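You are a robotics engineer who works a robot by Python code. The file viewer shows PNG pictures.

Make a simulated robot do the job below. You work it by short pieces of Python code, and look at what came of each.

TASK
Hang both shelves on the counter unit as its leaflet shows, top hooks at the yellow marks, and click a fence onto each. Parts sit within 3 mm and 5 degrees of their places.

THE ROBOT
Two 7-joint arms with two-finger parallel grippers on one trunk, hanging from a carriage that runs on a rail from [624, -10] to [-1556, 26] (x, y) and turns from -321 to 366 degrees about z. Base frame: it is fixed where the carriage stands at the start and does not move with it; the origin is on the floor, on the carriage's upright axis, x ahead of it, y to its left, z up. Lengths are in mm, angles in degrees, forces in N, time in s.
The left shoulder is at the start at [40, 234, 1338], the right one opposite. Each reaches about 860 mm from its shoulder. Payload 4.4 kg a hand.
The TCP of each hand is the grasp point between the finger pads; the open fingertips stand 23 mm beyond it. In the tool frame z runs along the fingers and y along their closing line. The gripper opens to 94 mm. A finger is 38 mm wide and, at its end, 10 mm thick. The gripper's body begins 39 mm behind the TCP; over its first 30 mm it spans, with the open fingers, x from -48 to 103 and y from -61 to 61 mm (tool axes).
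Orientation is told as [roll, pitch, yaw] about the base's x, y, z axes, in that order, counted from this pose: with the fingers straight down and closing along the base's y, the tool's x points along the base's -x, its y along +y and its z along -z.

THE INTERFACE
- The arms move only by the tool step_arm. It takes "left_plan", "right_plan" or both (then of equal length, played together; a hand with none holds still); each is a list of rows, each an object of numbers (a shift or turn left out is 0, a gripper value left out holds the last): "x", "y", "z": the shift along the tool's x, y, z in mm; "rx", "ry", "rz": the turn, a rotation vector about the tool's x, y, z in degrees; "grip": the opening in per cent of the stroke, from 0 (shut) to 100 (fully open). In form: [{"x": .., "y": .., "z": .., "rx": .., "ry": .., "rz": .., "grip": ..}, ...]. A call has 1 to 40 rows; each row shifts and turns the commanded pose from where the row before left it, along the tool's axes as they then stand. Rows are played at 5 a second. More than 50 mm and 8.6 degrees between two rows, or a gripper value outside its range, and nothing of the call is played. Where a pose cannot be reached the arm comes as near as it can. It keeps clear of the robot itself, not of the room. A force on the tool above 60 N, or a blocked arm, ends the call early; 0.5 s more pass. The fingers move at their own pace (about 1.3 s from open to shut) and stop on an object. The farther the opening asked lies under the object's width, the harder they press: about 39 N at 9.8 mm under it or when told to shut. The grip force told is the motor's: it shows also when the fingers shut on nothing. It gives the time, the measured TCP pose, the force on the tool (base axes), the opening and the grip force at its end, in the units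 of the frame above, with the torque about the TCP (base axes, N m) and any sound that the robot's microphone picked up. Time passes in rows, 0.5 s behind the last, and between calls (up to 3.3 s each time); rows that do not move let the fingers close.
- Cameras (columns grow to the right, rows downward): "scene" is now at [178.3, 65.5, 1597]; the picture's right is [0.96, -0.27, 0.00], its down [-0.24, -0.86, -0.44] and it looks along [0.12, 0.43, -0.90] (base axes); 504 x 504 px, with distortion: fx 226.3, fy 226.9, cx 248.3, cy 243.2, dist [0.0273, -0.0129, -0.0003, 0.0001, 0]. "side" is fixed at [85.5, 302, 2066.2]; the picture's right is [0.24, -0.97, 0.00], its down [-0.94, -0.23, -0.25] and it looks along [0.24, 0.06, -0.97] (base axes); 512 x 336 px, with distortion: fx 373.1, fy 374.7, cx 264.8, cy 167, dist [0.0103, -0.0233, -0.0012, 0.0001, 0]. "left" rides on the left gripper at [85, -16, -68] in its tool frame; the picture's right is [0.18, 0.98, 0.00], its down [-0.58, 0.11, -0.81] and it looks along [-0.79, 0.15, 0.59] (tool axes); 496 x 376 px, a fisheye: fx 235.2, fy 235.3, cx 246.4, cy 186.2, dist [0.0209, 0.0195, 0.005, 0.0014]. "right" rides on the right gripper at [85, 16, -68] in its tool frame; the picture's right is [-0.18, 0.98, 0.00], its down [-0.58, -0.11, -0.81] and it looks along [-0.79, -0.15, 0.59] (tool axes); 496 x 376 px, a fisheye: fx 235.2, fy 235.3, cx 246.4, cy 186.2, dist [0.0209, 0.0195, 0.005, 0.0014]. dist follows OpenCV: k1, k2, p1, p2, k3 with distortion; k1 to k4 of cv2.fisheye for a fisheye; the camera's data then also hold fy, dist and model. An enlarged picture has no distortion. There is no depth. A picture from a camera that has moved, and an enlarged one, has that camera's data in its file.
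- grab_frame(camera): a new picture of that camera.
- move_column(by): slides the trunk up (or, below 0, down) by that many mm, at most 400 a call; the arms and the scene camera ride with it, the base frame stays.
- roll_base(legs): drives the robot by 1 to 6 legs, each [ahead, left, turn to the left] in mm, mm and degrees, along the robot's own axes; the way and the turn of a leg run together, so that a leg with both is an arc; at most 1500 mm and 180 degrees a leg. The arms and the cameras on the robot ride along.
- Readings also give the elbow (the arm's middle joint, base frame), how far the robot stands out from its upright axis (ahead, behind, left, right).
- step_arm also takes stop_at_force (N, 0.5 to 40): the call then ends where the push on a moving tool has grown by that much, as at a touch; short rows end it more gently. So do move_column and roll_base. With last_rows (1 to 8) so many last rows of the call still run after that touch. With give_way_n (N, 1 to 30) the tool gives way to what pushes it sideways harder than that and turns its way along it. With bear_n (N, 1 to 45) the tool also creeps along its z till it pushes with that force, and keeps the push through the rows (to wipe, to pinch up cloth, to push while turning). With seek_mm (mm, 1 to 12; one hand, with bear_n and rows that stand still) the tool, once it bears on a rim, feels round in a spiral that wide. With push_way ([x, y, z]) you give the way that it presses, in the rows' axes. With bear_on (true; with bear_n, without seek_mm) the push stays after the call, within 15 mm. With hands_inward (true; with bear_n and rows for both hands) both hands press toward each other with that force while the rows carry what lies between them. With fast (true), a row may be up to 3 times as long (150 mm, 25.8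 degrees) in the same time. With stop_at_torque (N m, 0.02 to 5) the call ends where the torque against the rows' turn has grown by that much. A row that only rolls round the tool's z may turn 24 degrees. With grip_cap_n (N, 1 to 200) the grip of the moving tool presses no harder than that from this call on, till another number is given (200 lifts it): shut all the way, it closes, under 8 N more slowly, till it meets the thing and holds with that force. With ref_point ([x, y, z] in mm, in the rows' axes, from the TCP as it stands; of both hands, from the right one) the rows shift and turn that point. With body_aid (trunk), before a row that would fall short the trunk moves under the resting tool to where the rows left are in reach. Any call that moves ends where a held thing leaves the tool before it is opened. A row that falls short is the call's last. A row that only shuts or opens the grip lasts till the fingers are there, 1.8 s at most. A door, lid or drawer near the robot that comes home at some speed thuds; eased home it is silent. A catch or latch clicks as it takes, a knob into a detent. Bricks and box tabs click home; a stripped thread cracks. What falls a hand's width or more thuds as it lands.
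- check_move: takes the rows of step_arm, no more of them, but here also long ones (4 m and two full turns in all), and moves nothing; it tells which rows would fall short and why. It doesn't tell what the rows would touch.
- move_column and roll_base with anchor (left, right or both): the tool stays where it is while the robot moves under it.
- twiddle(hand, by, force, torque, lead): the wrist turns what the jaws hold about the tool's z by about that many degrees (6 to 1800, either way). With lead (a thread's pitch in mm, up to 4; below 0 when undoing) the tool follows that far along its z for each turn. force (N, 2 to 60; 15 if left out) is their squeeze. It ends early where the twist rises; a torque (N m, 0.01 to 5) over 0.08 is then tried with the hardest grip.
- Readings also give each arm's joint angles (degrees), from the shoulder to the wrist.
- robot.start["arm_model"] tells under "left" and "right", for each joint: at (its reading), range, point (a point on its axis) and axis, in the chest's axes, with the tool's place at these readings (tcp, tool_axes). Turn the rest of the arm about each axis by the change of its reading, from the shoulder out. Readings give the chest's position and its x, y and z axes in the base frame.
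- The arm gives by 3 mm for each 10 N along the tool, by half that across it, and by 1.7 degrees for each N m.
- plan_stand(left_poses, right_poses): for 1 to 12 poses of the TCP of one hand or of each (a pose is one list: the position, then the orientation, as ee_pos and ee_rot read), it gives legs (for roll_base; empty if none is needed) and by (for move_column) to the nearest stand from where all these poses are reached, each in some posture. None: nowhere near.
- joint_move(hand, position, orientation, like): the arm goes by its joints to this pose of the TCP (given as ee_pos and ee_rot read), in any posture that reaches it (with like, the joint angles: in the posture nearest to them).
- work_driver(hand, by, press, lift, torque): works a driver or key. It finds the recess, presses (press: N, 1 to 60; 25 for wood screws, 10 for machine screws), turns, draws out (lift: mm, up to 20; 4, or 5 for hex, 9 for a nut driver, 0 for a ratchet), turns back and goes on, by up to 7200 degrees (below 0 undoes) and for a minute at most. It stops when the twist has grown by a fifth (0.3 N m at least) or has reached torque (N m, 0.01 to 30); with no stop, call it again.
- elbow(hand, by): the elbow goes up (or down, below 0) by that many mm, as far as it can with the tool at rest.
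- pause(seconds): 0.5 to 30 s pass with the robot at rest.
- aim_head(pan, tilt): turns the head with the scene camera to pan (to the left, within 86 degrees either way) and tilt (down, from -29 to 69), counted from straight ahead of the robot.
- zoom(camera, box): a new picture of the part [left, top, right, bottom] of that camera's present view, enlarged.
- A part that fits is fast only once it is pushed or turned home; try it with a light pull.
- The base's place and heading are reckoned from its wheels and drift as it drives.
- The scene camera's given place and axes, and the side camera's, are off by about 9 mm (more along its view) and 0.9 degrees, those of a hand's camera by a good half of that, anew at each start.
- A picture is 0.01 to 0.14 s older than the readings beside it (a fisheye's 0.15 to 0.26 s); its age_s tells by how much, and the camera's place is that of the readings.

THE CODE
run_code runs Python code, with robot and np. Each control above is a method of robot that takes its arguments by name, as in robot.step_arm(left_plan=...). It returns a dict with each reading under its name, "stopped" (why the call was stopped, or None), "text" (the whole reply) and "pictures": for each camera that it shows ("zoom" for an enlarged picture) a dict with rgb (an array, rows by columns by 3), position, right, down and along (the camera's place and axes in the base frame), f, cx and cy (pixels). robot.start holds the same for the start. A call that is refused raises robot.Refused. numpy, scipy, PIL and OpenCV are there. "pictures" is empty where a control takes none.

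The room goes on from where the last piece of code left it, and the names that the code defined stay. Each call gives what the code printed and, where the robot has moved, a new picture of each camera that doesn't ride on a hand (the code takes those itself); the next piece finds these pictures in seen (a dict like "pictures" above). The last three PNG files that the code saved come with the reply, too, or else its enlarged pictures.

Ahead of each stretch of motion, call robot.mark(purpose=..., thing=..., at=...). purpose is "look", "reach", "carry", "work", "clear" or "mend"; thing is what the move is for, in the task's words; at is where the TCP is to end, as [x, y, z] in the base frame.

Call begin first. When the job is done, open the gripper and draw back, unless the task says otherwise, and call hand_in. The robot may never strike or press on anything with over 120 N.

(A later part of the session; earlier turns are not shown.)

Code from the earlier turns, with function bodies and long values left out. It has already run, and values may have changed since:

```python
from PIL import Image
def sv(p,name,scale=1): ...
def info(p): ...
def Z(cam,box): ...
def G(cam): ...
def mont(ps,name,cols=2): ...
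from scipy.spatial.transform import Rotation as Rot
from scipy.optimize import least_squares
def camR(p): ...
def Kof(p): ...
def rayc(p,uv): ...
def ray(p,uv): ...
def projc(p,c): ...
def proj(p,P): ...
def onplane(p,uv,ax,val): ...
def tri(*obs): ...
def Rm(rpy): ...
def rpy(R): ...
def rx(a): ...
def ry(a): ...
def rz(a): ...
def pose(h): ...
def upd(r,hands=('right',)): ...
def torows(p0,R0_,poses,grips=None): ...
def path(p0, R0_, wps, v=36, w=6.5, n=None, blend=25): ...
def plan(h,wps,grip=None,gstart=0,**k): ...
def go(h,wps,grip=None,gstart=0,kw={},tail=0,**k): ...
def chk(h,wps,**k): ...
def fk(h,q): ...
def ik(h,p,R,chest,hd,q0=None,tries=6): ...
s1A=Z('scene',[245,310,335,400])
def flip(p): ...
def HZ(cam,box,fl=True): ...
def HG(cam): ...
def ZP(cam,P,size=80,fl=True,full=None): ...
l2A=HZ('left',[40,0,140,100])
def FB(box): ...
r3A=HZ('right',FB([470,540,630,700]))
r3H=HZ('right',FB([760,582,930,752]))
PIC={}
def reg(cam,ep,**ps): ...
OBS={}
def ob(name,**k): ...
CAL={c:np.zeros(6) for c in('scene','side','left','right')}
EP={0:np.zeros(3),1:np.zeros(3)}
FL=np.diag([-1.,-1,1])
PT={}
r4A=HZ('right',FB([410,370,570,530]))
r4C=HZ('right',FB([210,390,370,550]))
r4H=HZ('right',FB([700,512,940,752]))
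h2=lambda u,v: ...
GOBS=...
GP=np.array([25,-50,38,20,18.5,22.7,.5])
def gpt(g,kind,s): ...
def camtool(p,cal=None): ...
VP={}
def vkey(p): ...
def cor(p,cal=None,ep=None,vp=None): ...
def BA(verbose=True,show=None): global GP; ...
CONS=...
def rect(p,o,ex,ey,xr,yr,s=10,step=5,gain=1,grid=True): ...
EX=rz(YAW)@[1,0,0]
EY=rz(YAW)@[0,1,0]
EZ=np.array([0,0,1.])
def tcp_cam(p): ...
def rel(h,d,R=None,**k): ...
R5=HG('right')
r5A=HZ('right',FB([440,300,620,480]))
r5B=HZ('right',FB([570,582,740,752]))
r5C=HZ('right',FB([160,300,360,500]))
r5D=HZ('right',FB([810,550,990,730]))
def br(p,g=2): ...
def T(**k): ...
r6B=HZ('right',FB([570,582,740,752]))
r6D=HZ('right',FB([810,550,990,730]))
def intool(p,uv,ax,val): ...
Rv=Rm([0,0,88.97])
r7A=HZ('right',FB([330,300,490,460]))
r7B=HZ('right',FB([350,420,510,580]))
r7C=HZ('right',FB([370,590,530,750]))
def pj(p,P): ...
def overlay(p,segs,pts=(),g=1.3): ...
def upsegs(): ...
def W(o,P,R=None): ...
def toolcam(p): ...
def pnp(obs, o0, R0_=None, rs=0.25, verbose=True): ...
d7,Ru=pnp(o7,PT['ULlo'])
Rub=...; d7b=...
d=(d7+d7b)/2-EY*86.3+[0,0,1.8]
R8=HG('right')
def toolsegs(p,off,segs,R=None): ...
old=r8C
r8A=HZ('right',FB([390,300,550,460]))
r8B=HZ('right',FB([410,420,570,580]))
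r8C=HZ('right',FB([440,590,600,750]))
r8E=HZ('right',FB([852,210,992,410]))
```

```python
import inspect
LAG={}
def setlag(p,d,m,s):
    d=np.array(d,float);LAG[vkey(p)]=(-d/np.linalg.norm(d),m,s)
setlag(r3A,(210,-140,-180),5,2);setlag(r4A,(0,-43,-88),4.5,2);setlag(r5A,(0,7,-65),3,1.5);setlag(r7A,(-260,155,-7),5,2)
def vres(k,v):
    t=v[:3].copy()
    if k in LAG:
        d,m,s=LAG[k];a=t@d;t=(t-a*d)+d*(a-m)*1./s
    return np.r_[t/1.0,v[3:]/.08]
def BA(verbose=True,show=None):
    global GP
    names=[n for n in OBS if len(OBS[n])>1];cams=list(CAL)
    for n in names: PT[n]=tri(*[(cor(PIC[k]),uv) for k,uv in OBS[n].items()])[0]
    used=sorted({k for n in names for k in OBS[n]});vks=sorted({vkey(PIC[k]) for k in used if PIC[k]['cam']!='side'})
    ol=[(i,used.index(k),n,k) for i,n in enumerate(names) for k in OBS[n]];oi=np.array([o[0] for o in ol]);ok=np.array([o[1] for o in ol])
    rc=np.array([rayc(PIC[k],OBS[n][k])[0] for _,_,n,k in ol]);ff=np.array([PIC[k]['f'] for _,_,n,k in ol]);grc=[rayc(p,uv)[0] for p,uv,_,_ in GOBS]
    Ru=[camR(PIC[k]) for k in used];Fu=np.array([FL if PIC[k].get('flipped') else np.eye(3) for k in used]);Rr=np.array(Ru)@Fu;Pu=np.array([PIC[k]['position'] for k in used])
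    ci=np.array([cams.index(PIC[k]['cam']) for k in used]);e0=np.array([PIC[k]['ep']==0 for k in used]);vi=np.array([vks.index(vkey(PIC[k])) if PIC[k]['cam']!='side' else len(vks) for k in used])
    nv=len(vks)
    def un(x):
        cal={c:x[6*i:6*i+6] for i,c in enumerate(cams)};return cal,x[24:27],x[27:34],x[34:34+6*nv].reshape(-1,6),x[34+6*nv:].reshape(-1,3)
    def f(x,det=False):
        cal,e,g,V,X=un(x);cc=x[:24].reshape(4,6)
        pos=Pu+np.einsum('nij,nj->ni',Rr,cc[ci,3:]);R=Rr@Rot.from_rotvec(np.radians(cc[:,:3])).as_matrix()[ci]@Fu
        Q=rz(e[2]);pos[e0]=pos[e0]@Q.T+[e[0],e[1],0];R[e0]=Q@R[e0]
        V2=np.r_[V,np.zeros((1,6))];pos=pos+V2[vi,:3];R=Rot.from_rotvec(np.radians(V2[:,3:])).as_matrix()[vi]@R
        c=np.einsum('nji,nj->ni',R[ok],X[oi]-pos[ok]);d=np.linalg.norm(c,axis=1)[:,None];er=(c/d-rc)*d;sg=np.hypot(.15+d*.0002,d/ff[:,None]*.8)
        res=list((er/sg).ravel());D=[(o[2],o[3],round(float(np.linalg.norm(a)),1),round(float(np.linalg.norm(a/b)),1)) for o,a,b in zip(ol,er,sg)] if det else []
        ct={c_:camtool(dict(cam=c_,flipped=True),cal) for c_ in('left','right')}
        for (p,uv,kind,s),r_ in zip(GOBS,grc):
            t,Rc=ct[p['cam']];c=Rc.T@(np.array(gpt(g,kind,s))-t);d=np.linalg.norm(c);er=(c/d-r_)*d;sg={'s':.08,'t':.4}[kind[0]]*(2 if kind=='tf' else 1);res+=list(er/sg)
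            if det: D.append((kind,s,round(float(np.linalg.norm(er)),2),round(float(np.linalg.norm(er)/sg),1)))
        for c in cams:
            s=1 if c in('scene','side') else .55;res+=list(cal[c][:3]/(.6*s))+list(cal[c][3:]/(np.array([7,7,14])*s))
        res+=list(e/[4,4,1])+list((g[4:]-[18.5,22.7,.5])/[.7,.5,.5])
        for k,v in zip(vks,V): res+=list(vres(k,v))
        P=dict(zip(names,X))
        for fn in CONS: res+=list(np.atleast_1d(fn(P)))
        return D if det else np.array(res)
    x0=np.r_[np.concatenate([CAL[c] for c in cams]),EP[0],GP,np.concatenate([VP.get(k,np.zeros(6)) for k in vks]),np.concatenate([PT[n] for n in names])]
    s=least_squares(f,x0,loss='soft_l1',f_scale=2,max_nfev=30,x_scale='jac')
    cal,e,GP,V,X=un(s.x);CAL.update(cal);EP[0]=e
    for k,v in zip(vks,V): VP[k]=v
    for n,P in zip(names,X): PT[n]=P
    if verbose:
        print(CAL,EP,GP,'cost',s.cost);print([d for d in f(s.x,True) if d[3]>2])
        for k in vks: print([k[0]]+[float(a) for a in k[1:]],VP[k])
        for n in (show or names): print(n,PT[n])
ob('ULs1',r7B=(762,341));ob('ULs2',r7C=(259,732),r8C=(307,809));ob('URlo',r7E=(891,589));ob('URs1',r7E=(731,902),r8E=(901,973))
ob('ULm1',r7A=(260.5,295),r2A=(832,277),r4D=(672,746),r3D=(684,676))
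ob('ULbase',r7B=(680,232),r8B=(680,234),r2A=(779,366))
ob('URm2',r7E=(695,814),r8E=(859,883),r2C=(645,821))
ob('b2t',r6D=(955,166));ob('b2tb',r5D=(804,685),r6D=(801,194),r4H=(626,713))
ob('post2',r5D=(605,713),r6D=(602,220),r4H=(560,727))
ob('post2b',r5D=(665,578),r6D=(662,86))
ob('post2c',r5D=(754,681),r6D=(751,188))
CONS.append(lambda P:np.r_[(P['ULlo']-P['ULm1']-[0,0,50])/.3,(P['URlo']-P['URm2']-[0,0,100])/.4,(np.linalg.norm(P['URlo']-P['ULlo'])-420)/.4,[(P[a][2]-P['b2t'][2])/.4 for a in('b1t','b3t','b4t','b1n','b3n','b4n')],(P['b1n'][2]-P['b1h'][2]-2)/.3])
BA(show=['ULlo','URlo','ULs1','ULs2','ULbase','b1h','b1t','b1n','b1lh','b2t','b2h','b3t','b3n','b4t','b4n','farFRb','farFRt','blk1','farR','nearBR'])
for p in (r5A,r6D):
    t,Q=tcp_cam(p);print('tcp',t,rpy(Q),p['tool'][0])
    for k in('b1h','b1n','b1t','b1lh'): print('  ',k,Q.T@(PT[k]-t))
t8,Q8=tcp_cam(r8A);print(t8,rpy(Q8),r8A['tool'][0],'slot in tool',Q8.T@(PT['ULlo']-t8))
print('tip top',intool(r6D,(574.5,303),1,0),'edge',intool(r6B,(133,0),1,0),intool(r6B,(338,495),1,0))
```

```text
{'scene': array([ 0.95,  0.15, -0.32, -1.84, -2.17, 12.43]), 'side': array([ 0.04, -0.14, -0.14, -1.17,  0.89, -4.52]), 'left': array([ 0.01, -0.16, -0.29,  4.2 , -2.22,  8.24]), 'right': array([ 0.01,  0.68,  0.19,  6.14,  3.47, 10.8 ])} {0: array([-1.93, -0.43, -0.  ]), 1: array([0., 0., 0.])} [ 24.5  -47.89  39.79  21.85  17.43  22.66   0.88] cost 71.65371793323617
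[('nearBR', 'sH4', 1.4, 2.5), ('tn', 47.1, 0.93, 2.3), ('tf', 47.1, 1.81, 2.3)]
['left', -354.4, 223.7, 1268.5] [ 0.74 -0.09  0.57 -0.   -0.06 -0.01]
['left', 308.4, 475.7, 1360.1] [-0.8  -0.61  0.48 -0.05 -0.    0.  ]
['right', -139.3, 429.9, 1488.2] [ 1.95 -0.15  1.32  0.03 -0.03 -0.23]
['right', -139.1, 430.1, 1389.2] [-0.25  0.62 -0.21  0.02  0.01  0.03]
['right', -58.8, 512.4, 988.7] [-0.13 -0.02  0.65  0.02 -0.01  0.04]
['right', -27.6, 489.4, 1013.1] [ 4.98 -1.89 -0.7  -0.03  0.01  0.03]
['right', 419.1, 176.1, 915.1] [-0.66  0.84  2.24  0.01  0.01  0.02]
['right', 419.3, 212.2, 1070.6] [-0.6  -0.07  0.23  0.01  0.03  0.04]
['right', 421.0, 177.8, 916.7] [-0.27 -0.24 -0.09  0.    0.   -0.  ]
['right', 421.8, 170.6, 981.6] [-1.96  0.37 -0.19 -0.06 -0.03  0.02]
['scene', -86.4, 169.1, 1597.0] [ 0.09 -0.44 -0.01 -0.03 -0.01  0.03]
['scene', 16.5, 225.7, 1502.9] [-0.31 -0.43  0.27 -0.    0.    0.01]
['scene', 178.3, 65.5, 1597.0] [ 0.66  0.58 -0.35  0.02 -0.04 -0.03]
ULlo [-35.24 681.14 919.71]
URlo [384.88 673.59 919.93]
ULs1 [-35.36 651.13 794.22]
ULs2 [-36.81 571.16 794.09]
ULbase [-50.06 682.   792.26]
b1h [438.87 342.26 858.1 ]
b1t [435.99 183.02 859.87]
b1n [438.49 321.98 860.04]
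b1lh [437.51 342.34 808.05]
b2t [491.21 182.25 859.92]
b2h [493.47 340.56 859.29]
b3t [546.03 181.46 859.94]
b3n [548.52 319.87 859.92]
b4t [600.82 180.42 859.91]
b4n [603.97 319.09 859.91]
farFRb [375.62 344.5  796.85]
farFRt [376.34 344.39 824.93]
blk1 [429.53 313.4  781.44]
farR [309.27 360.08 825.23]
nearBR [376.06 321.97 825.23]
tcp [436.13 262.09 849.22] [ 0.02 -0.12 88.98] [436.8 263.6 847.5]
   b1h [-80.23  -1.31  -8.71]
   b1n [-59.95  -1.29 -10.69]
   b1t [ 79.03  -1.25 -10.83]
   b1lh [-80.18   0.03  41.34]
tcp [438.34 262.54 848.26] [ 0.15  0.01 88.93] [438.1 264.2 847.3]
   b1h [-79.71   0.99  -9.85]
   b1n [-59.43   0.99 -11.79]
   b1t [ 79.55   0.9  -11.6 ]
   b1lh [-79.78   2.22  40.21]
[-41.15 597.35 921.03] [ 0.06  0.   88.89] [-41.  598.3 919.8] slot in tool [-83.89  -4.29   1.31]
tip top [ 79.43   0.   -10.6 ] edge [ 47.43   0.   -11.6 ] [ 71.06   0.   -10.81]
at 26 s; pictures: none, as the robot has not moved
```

```python
r8F=HZ('right',FB([500,400,660,560]));r8G=HZ('right',FB([570,582,740,752]));r8H=HZ('right',FB([810,550,990,730]));r8I=HZ('right',FB([520,510,680,670]))
reg('right',1,r8F=r8F,r8G=r8G,r8H=r8H,r8I=r8I)
ex=np.array([1.,0,0]);ey=np.array([0,1.,0]);ez=np.array([0,0,1.])
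def toolrect(ps,o,e1,e2,xr,yr,**k):
    out=None
    for p in ps:
        a=rect(toolcam(p),o,e1,e2,xr,yr,grid=False,**k)
        out=a if out is None else np.where((a.sum(2,keepdims=True)>12)&(out.sum(2,keepdims=True)<=12),a,out)
    return out
ims=[rect(toolcam(p),(0,0,-11.5),ex,ey,(10,85),(-6,6),s=18,gain=2.5,step=2) for p in (r8F,r8I,r8G,r8H)]+[rect(toolcam(p),(0,0,-10.8),ex,ey,(10,85),(-6,6),s=18,gain=2.5,step=2) for p in (r5B,r5D)]
mont(ims,'a.png',1)
mont([rect(cor(r4H),PT['b3n']-EX*1.5,EY,EZ,(-145,-20),(-70,5),s=8,gain=2),rect(cor(r3H),PT['b4n']-EX*1.5,EY,EZ,(-145,-20),(-70,5),s=8,gain=2)],'b.png',1)
```

```text
at 26 s; pictures: a.png, b.png
```

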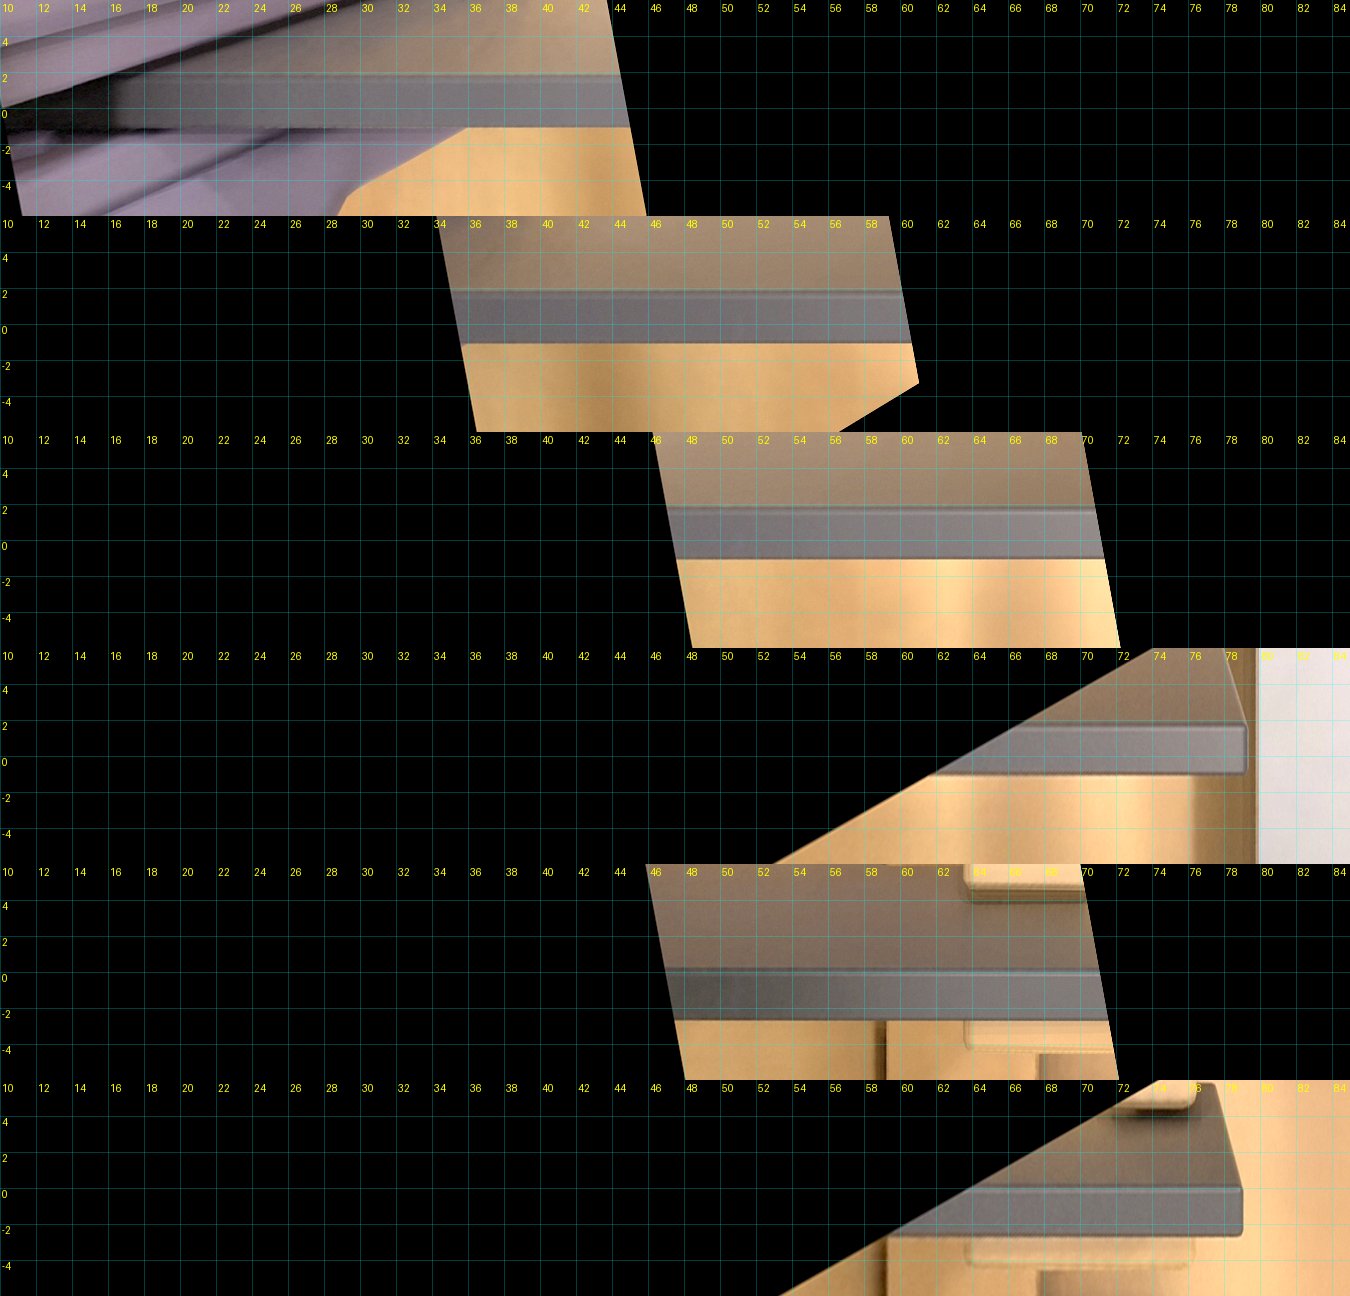

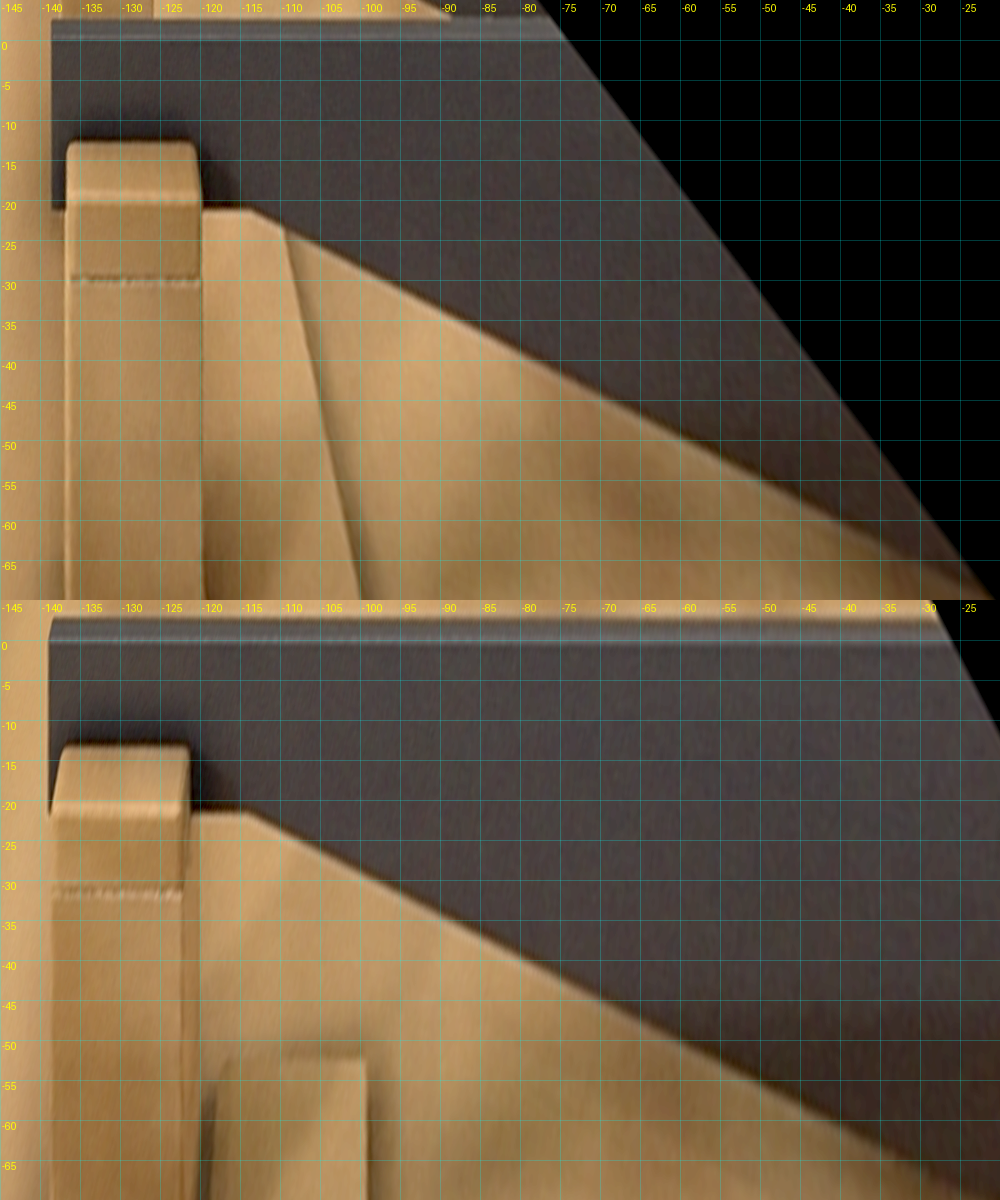

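```python
def step(h,rows,**kw): return upd(robot.step_arm(**{h+'_plan':rows},**kw),(h,))
robot.mark(purpose='work',thing='first bracket: hooks into the left upright',at=[-36,611,909])
r=step('right',[{'y':-2.5,'z':-.3},{'y':-2.0,'z':-.2}])
r=step('right',[{'x':-2.}]*8+[{'x':0.}]*2,stop_at_force=6)
r9A=HZ('right',FB([410,420,570,580]));r9C=HZ('right',FB([440,590,600,750]))
reg('right',1,r9A=r9A,r9C=r9C)
mont([overlay(toolcam(p),toolsegs(p,EY*70.3-[0,0,1.8],upsegs()),[toolsegs(p,EY*70.3-[0,0,1.8],(0,-110,-125.6))]) for p in (r9A,r9C)],'a.png')
```

```text
stopped: None t 26.5
right pos [-36.9, 598.2, 921.0] rot [-0.1, 0.1, 89.0] F [0.1, 0.3, -1.2] T [-0.04, -0.04, 0.02] gap 2.6 38.5 
   q [78.8, 12.5, -97.8, 68.7, -96.7, 76.5, -114.3] elbow [234.3, 439.4, 1162.8]
  > right joints allow a turn about the tool's z of: [290.0, -50.0]
stopped: None t 28.7
right pos [-35.6, 611.2, 918.9] rot [-0.1, 0.3, 89.0] F [-0.3, -5.0, -1.8] T [-0.05, 0.01, -0.05] gap 2.6 38.8 
   q [78.6, 11.3, -97.5, 64.5, -96.0, 76.6, -117.4] elbow [225.9, 435.5, 1162.3]
  > right joints allow a turn about the tool's z of: [290.0, -50.0]
at 29 s; pictures: scene, side, a.png
```

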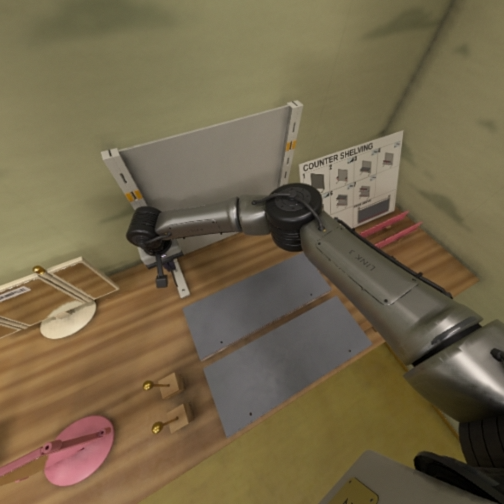

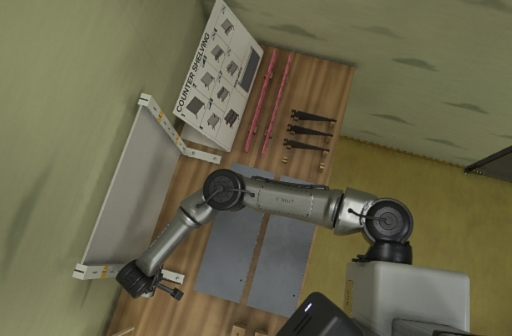

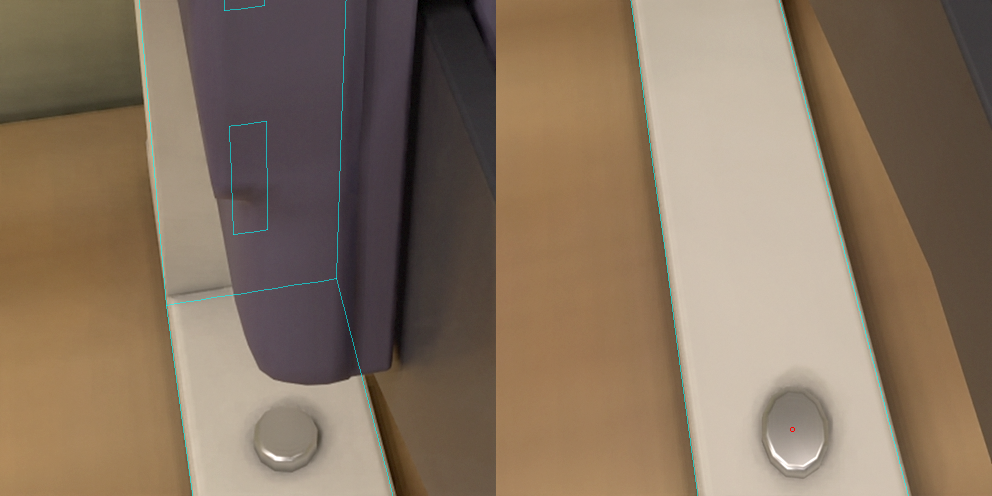

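```python
r=step('right',[{'x':.4,'z':2.}]+[{'z':2.}]*6+[{'x':0.}]*2,stop_at_force=10)
r9H=HZ('right',FB([810,550,990,730]));r9C=HZ('right',FB([440,590,600,750]));r9A=HZ('right',FB([410,420,570,580]))
reg('right',1,r9H=r9H,r9C=r9C,r9A=r9A)
mont([overlay(toolcam(p),toolsegs(p,EY*70.3+[0,0,10.2],upsegs()),[toolsegs(p,EY*70.3+[0,0,10.2],(0,-110,-125.6))]) for p in (r9A,r9C)]+[br(r9H),Z('side',[110,245,190,300])],'a.png')
```

```text
stopped: None t 30.7
right pos [-37.6, 610.7, 907.8] rot [0.0, -0.1, 88.7] F [1.3, -8.4, 6.0] T [0.02, -0.03, -0.09] gap 2.6 39.0 
   q [77.7, 10.8, -97.9, 63.5, -96.6, 75.6, -117.5] elbow [222.9, 434.1, 1158.2]
  > right joints allow a turn about the tool's z of: [290.0, -50.0]
at 31 s; pictures: scene, side, a.png
```

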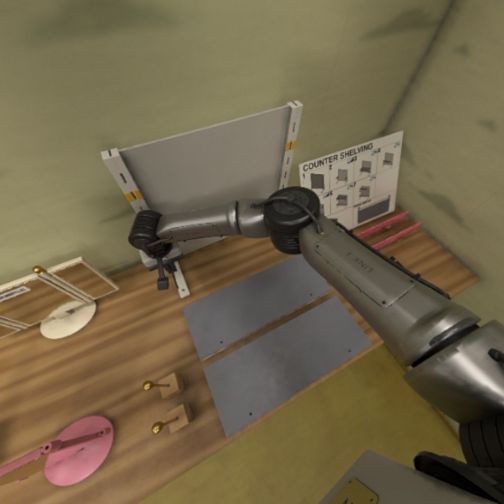

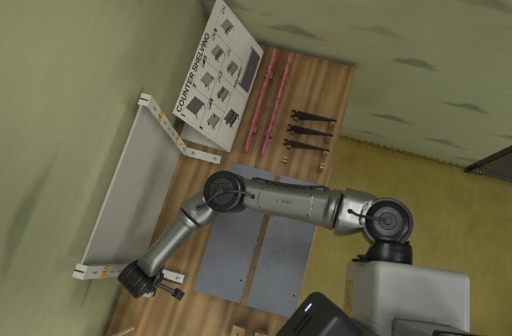

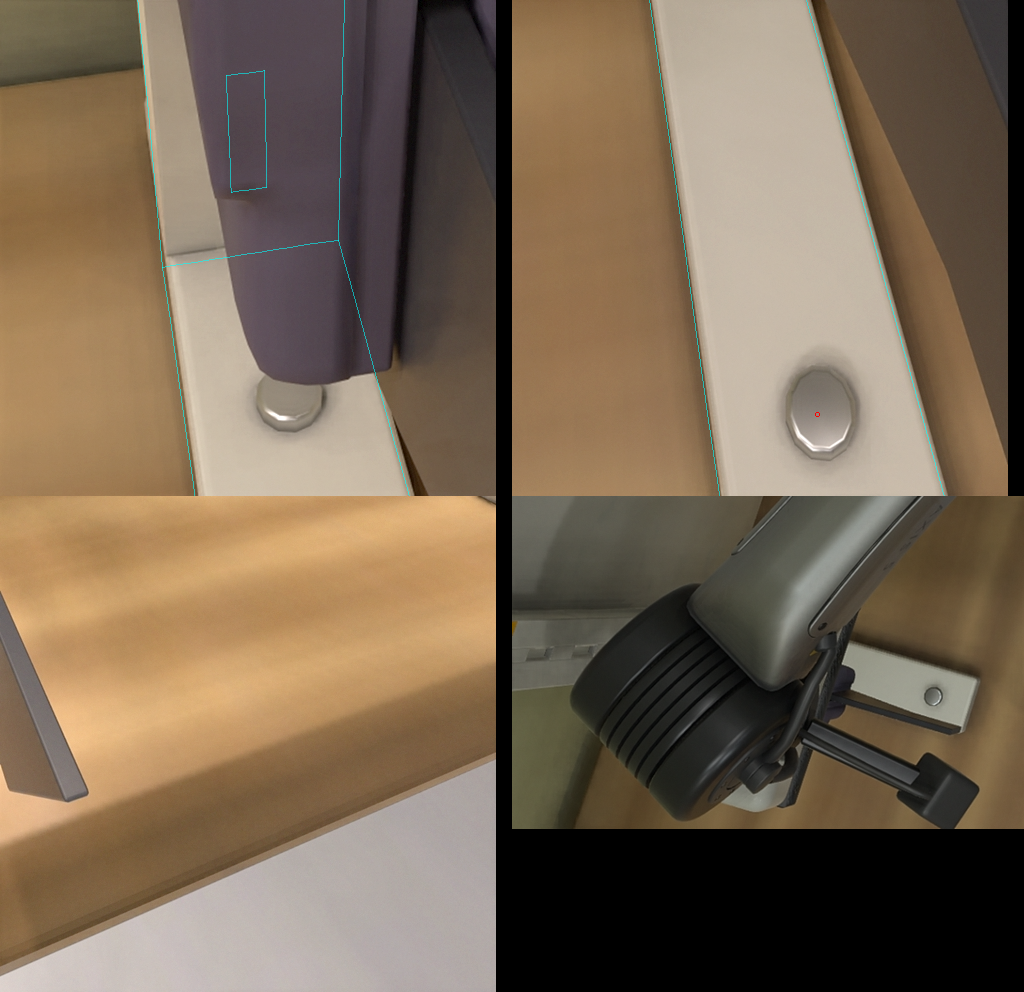

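```python
r=step('right',[{'z':1.2,'x':.5},{'z':1.2},{'x':0.},{'x':0.}])
r=step('right',[{'z':-3.5,'x':1.5},{'x':1.5},{'x':1.0},{'x':0.},{'x':0.}])
```

```text
stopped: None t 31.6
right pos [-37.7, 610.7, 907.7] rot [0.0, -0.1, 88.6] F [2.4, -9.1, 10.2] T [0.1, -0.05, -0.14] gap 2.6 38.9 
   q [77.7, 10.8, -97.9, 63.6, -96.7, 75.5, -117.3] elbow [222.9, 434.1, 1158.2]
  > right joints allow a turn about the tool's z of: [290.0, -50.0]
stopped: None t 32.7
right pos [-37.2, 610.2, 907.7] rot [-0.1, -0.2, 89.0] F [-1.9, 3.8, -1.6] T [0.01, -0.01, 0.05] gap 2.6 39.1 
   q [77.6, 11.1, -98.0, 64.3, -96.8, 75.4, -117.2] elbow [225.5, 433.5, 1153.4]
  > right joints allow a turn about the tool's z of: [290.0, -50.0]
at 33 s; pictures: scene, side
```

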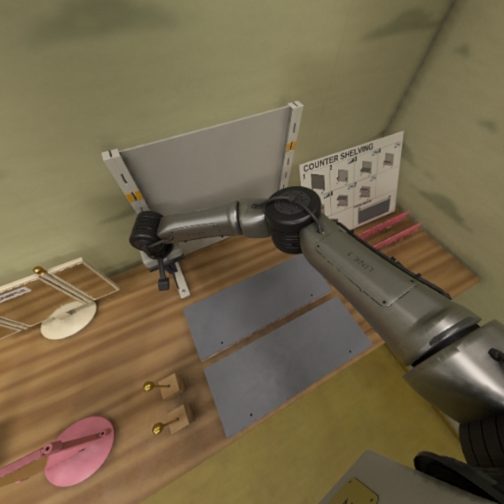

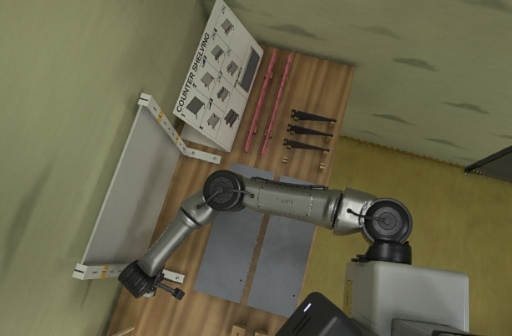

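```python
oN=PT['nearBR'];oF=PT['farFRt']
R5['flipped']=False
mont([rect(cor(r5C),oN,EY,EZ,(-70,40),(-45,8),s=11,gain=2),rect(cor(r4C),oN,EY,EZ,(-70,40),(-45,8),s=11,gain=2),rect(cor(R5),oN,EY,EZ,(-165,55),(-45,8),s=5.5,gain=2,step=10)],'a.png',1)
mont([rect(cor(l2A),PT['farBL'],EY,EZ,(-190,30),(-50,10),s=6,gain=2,step=10)],'b.png',1)
print(PT['farBL'],PT['farBR'],PT['nearBL'],PT['nearBR'],PT['farFRt'],PT['farL'],PT['farR'],PT['nearL'],PT['nearR'])
s4A=Z('scene',[135,365,205,445]);s4B=Z('scene',[205,380,285,460]);s4C=Z('scene',[320,310,400,390])
reg('scene',1,s4A=s4A,s4B=s4B,s4C=s4C)
mont([s4A,s4B,s4C,s1A],'c.png')
```

```text
[-54.96 504.25 825.32] [378.47 496.66 825.16] [-57.54 330.57 825.05] [376.06 321.97 825.23] [376.34 344.39 824.93] [  9.72 365.27 825.24] [309.27 360.08 825.23] [  6.99 190.63 825.13] [306.27 185.43 825.2 ]
at 33 s; pictures: a.png, b.png, c.png
```

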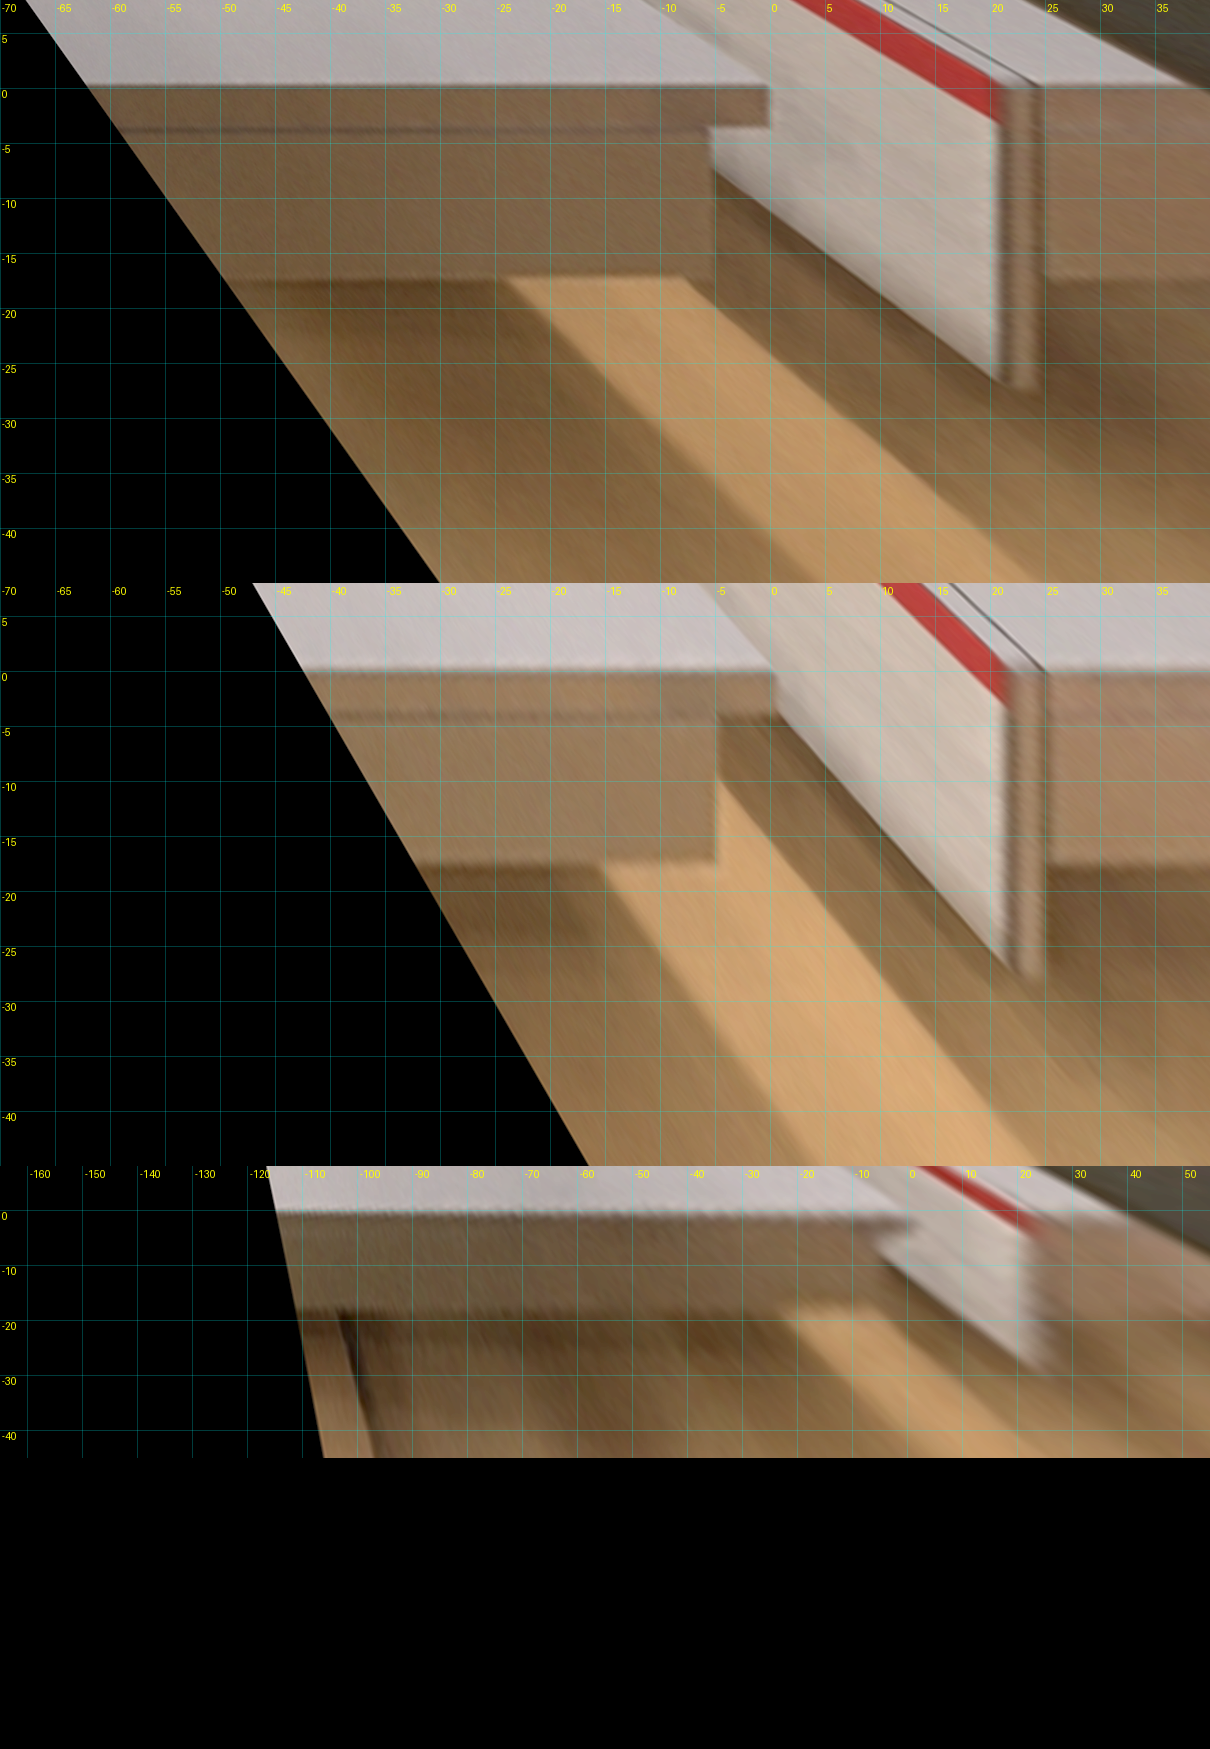

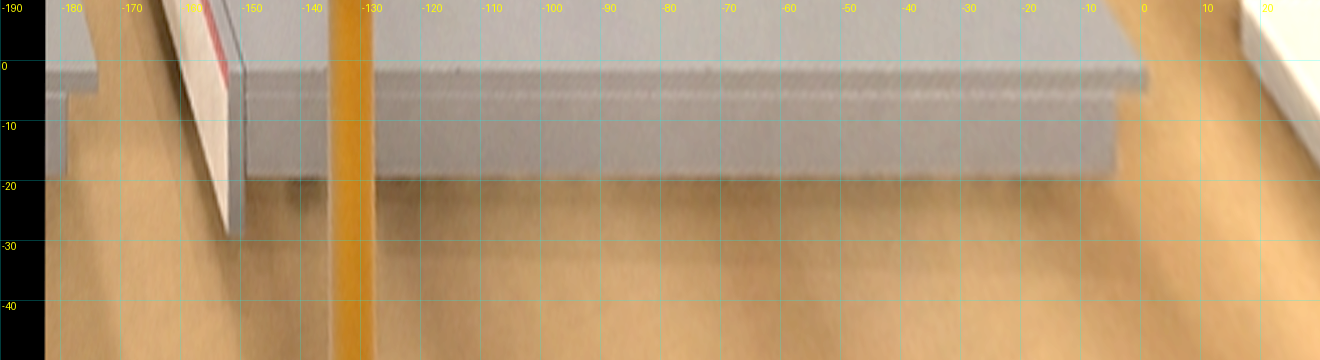

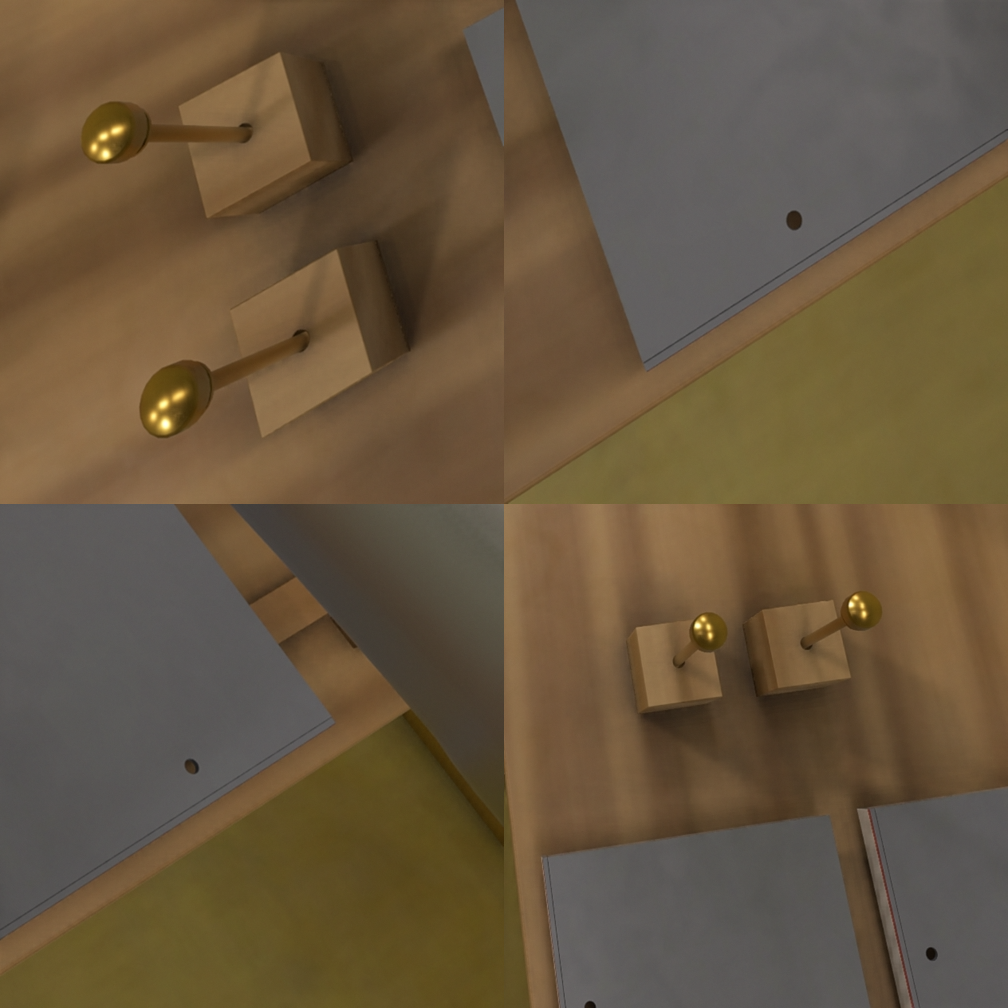

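```python
l3A=ZP('left',(-37,630,960),70);l3B=ZP('left',(-37,660,890),40);l3C=ZP('left',(-140,300,940),120)
reg('left',1,l3A=l3A,l3B=l3B,l3C=l3C)
mont([br(l3A,1.5),br(l3B,1.5),l3C],'a.png')
tp,tR=pose('right')
mont([rect(cor(l3A),tp+[-45,0,0],EY,EZ,(-120,90),(-80,230),s=2.6,gain=1.5,step=20),rect(cor(l3A),tp,EY,EZ,(-120,90),(-80,230),s=2.6,gain=1.5,step=20)],'b.png')
print('pin far head',T(s4A=(115,132),s1A=(357,106),l2A=(357,345)),'base',T(s4A=(245,133),s1A=(304,141),l2A=(183,382)))
print('pin near head',T(s4A=(174,399),s1A=(204,128)),'base',T(s4A=(301,341),s1A=(175,159)))
print('table edge',onplane(cor(s4B),(0,500),2,781),onplane(cor(s4B),(503,178),2,781),onplane(cor(s4C),(0,976-504),2,781),onplane(cor(s4C),(405,713-504),2,781))
print('near front',onplane(cor(s4B),(647-504,371),2,825.2),onplane(cor(s4C),(335,723-504),2,825.2))
```

```text
pin far head (array([-142.42,  331.17,  981.64]), array([0.25, 0.23, 0.1 ])) base (array([-140.18,  333.29,  850.71]), array([0.95, 0.68, 0.63]))
pin near head (array([-142.86,  260.71,  986.2 ]), array([0.01, 0.01])) base (array([-140.63,  262.33,  855.46]), array([0.01, 0.01]))
table edge [-127.62  164.67  781.  ] [ 88.26 159.26 781.  ] [198.01 157.34 781.  ] [427.55 152.86 781.  ]
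near front [-60.55 176.86 825.2 ] [372.44 169.11 825.2 ]
at 33 s; pictures: a.png, b.png
```

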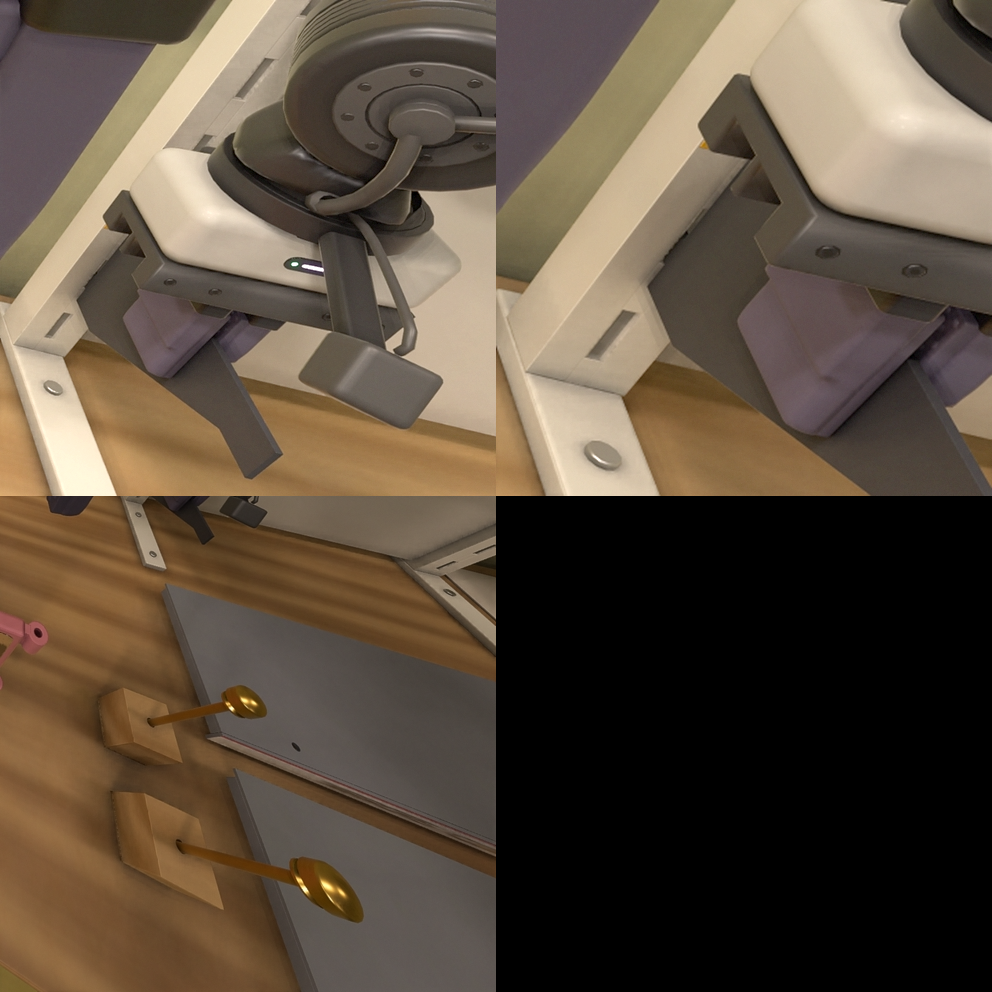

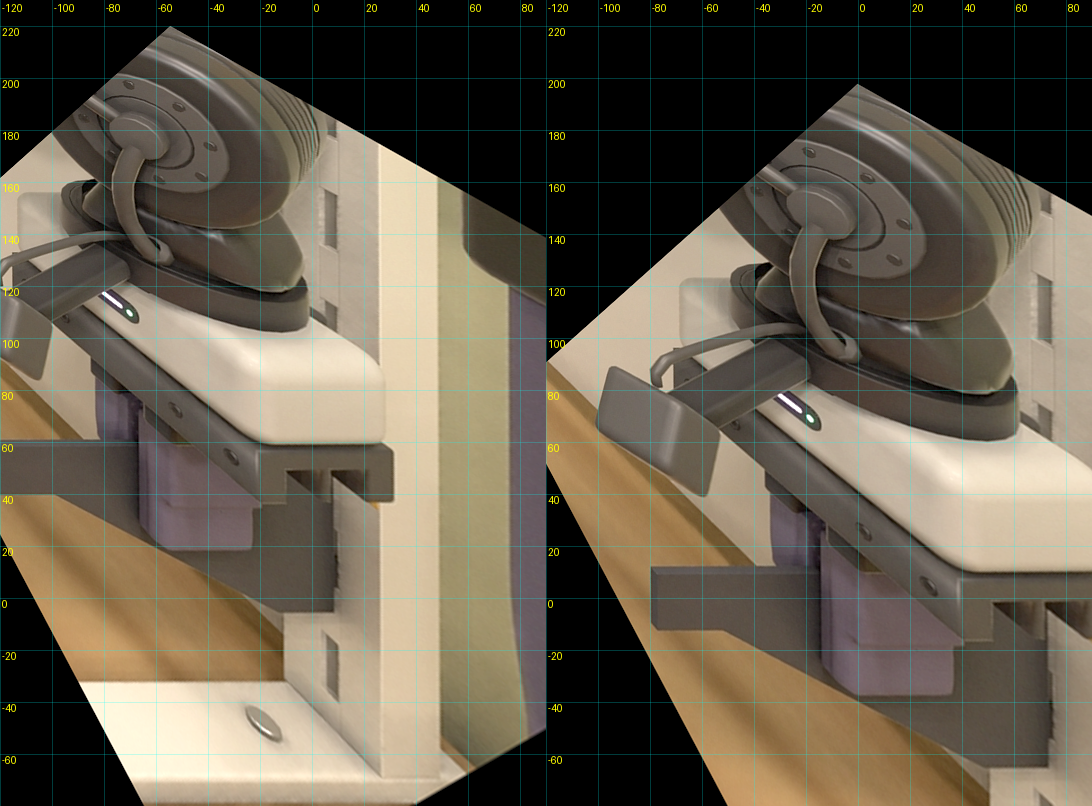

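```python
robot.mark(purpose='clear',thing='first bracket',at=[-37,590,965])
r=step('right',[{'x':-1.0},{'grip':30}])
robot.mark(purpose='reach',thing='second bracket',at=[492.1,234,848.5])
p,R=pose('right')
g2=np.array([492.1,234,848.5])
wps=[(p+[0,-18,62],Rv),((240,420,965),Rv),(g2+[0,0,85],Rv),(g2,Rv)]
r=go('right',wps,blend=40,tail=2)
R10=HG('right');sv(flip(R10),'a.png',2)
```

```text
stopped: None t 33.6
right pos [-36.3, 609.1, 907.3] rot [-0.1, -0.2, 89.0] F [0.4, -0.7, 0.4] T [-0.01, 0.04, -0.01] gap 28.5 0.1 
   q [77.6, 11.2, -98.0, 64.6, -97.0, 75.3, -117.0] elbow [227.1, 434.7, 1154.1]
  > right joints allow a turn about the tool's z of: [290.0, -50.0]
stopped: None t 39.1
right pos [492.5, 232.8, 850.3] rot [0.1, 0.3, 88.9] F [-0.5, -0.7, 0.0] T [0.05, -0.05, 0.03] gap 28.5 0.0 
   q [71.0, 105.8, -122.4, 124.2, -119.5, 46.8, -143.3] elbow [603.2, 36.6, 1247.7]
  > right joints allow a turn about the tool's z of: [350.0, -30.0]
at 39 s; pictures: scene, side, a.png
```

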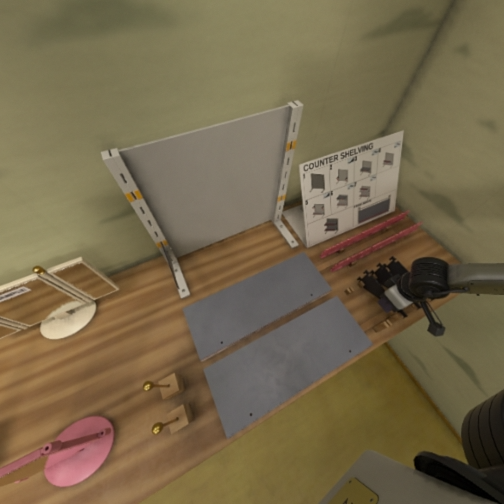

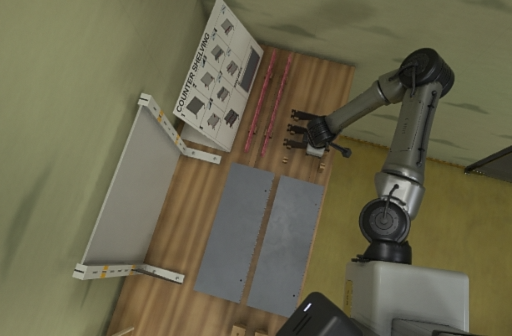

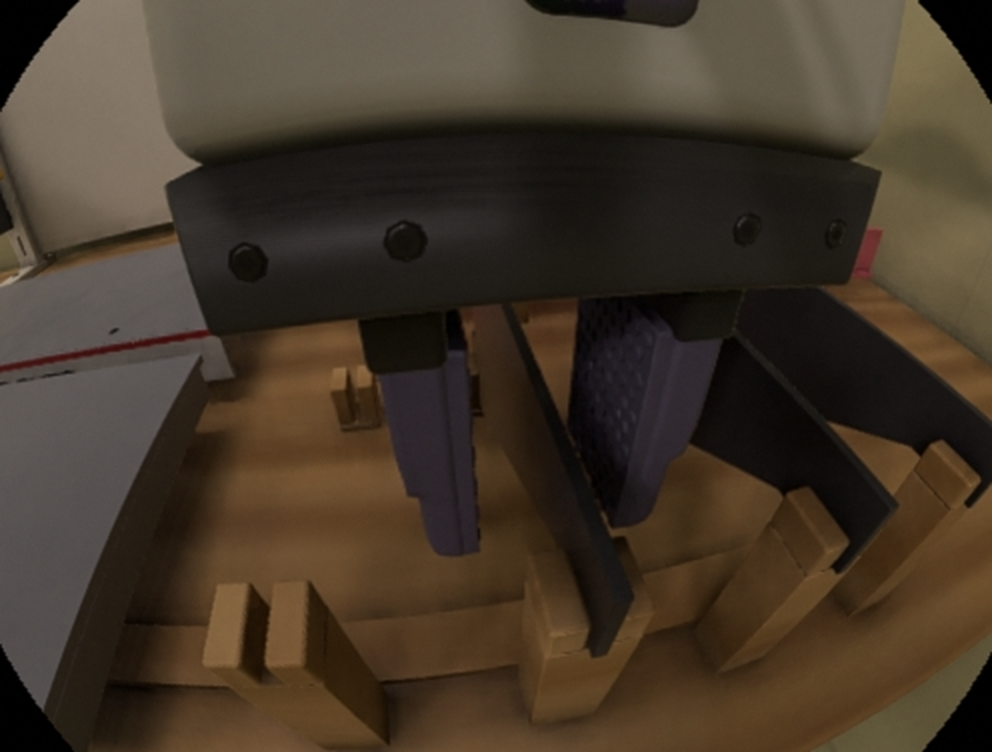

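```python
r10A=HZ('right',FB([540,520,700,680]));r10B=HZ('right',FB([70,290,270,490]));r10C=HZ('right',FB([0,540,212,752]));r10D=HZ('right',FB([790,430,950,590]))
reg('right',1,r10A=r10A,r10B=r10B,r10C=r10C,r10D=r10D)
robot.mark(purpose='carry',thing='second bracket to the right upright, lower mark',at=[383,576,909])
r=step('right',[{'grip':0}])
r11A=HZ('right',FB([540,520,700,680]));r11B=HZ('right',FB([500,400,660,560]))
reg('right',1,r11A=r11A,r11B=r11B)
mont([br(p) for p in (r10A,r11A,r10B,r10C)],'a.png')
def inhand(ps,name,z=-10,xr=(15,65)):
    ims=[rect(toolcam(p),(0,0,z),ex,ey,xr,(-6,6),s=18,gain=2.5,step=2) for p in ps]
    ims+=[rect(toolcam(ps[-1]),(0,1.75,0),ex,-ez,xr,(-20,18),s=18,gain=2.5,step=2)]
    Image.fromarray(np.concatenate(ims,0)).save(name)
inhand([r10A,r11B,r11A],'b.png')
```

```text
stopped: None t 40.1
right pos [492.7, 232.7, 850.3] rot [0.1, 0.3, 89.0] F [0.6, 0.3, 0.6] T [-0.01, 0.04, 0.03] gap 2.7 39.0 
   q [71.1, 105.8, -122.4, 124.2, -119.5, 46.8, -143.4] elbow [600.9, 35.3, 1248.8]
  > right joints allow a turn about the tool's z of: [350.0, -30.0]
at 40 s; pictures: scene, side, a.png, b.png
```

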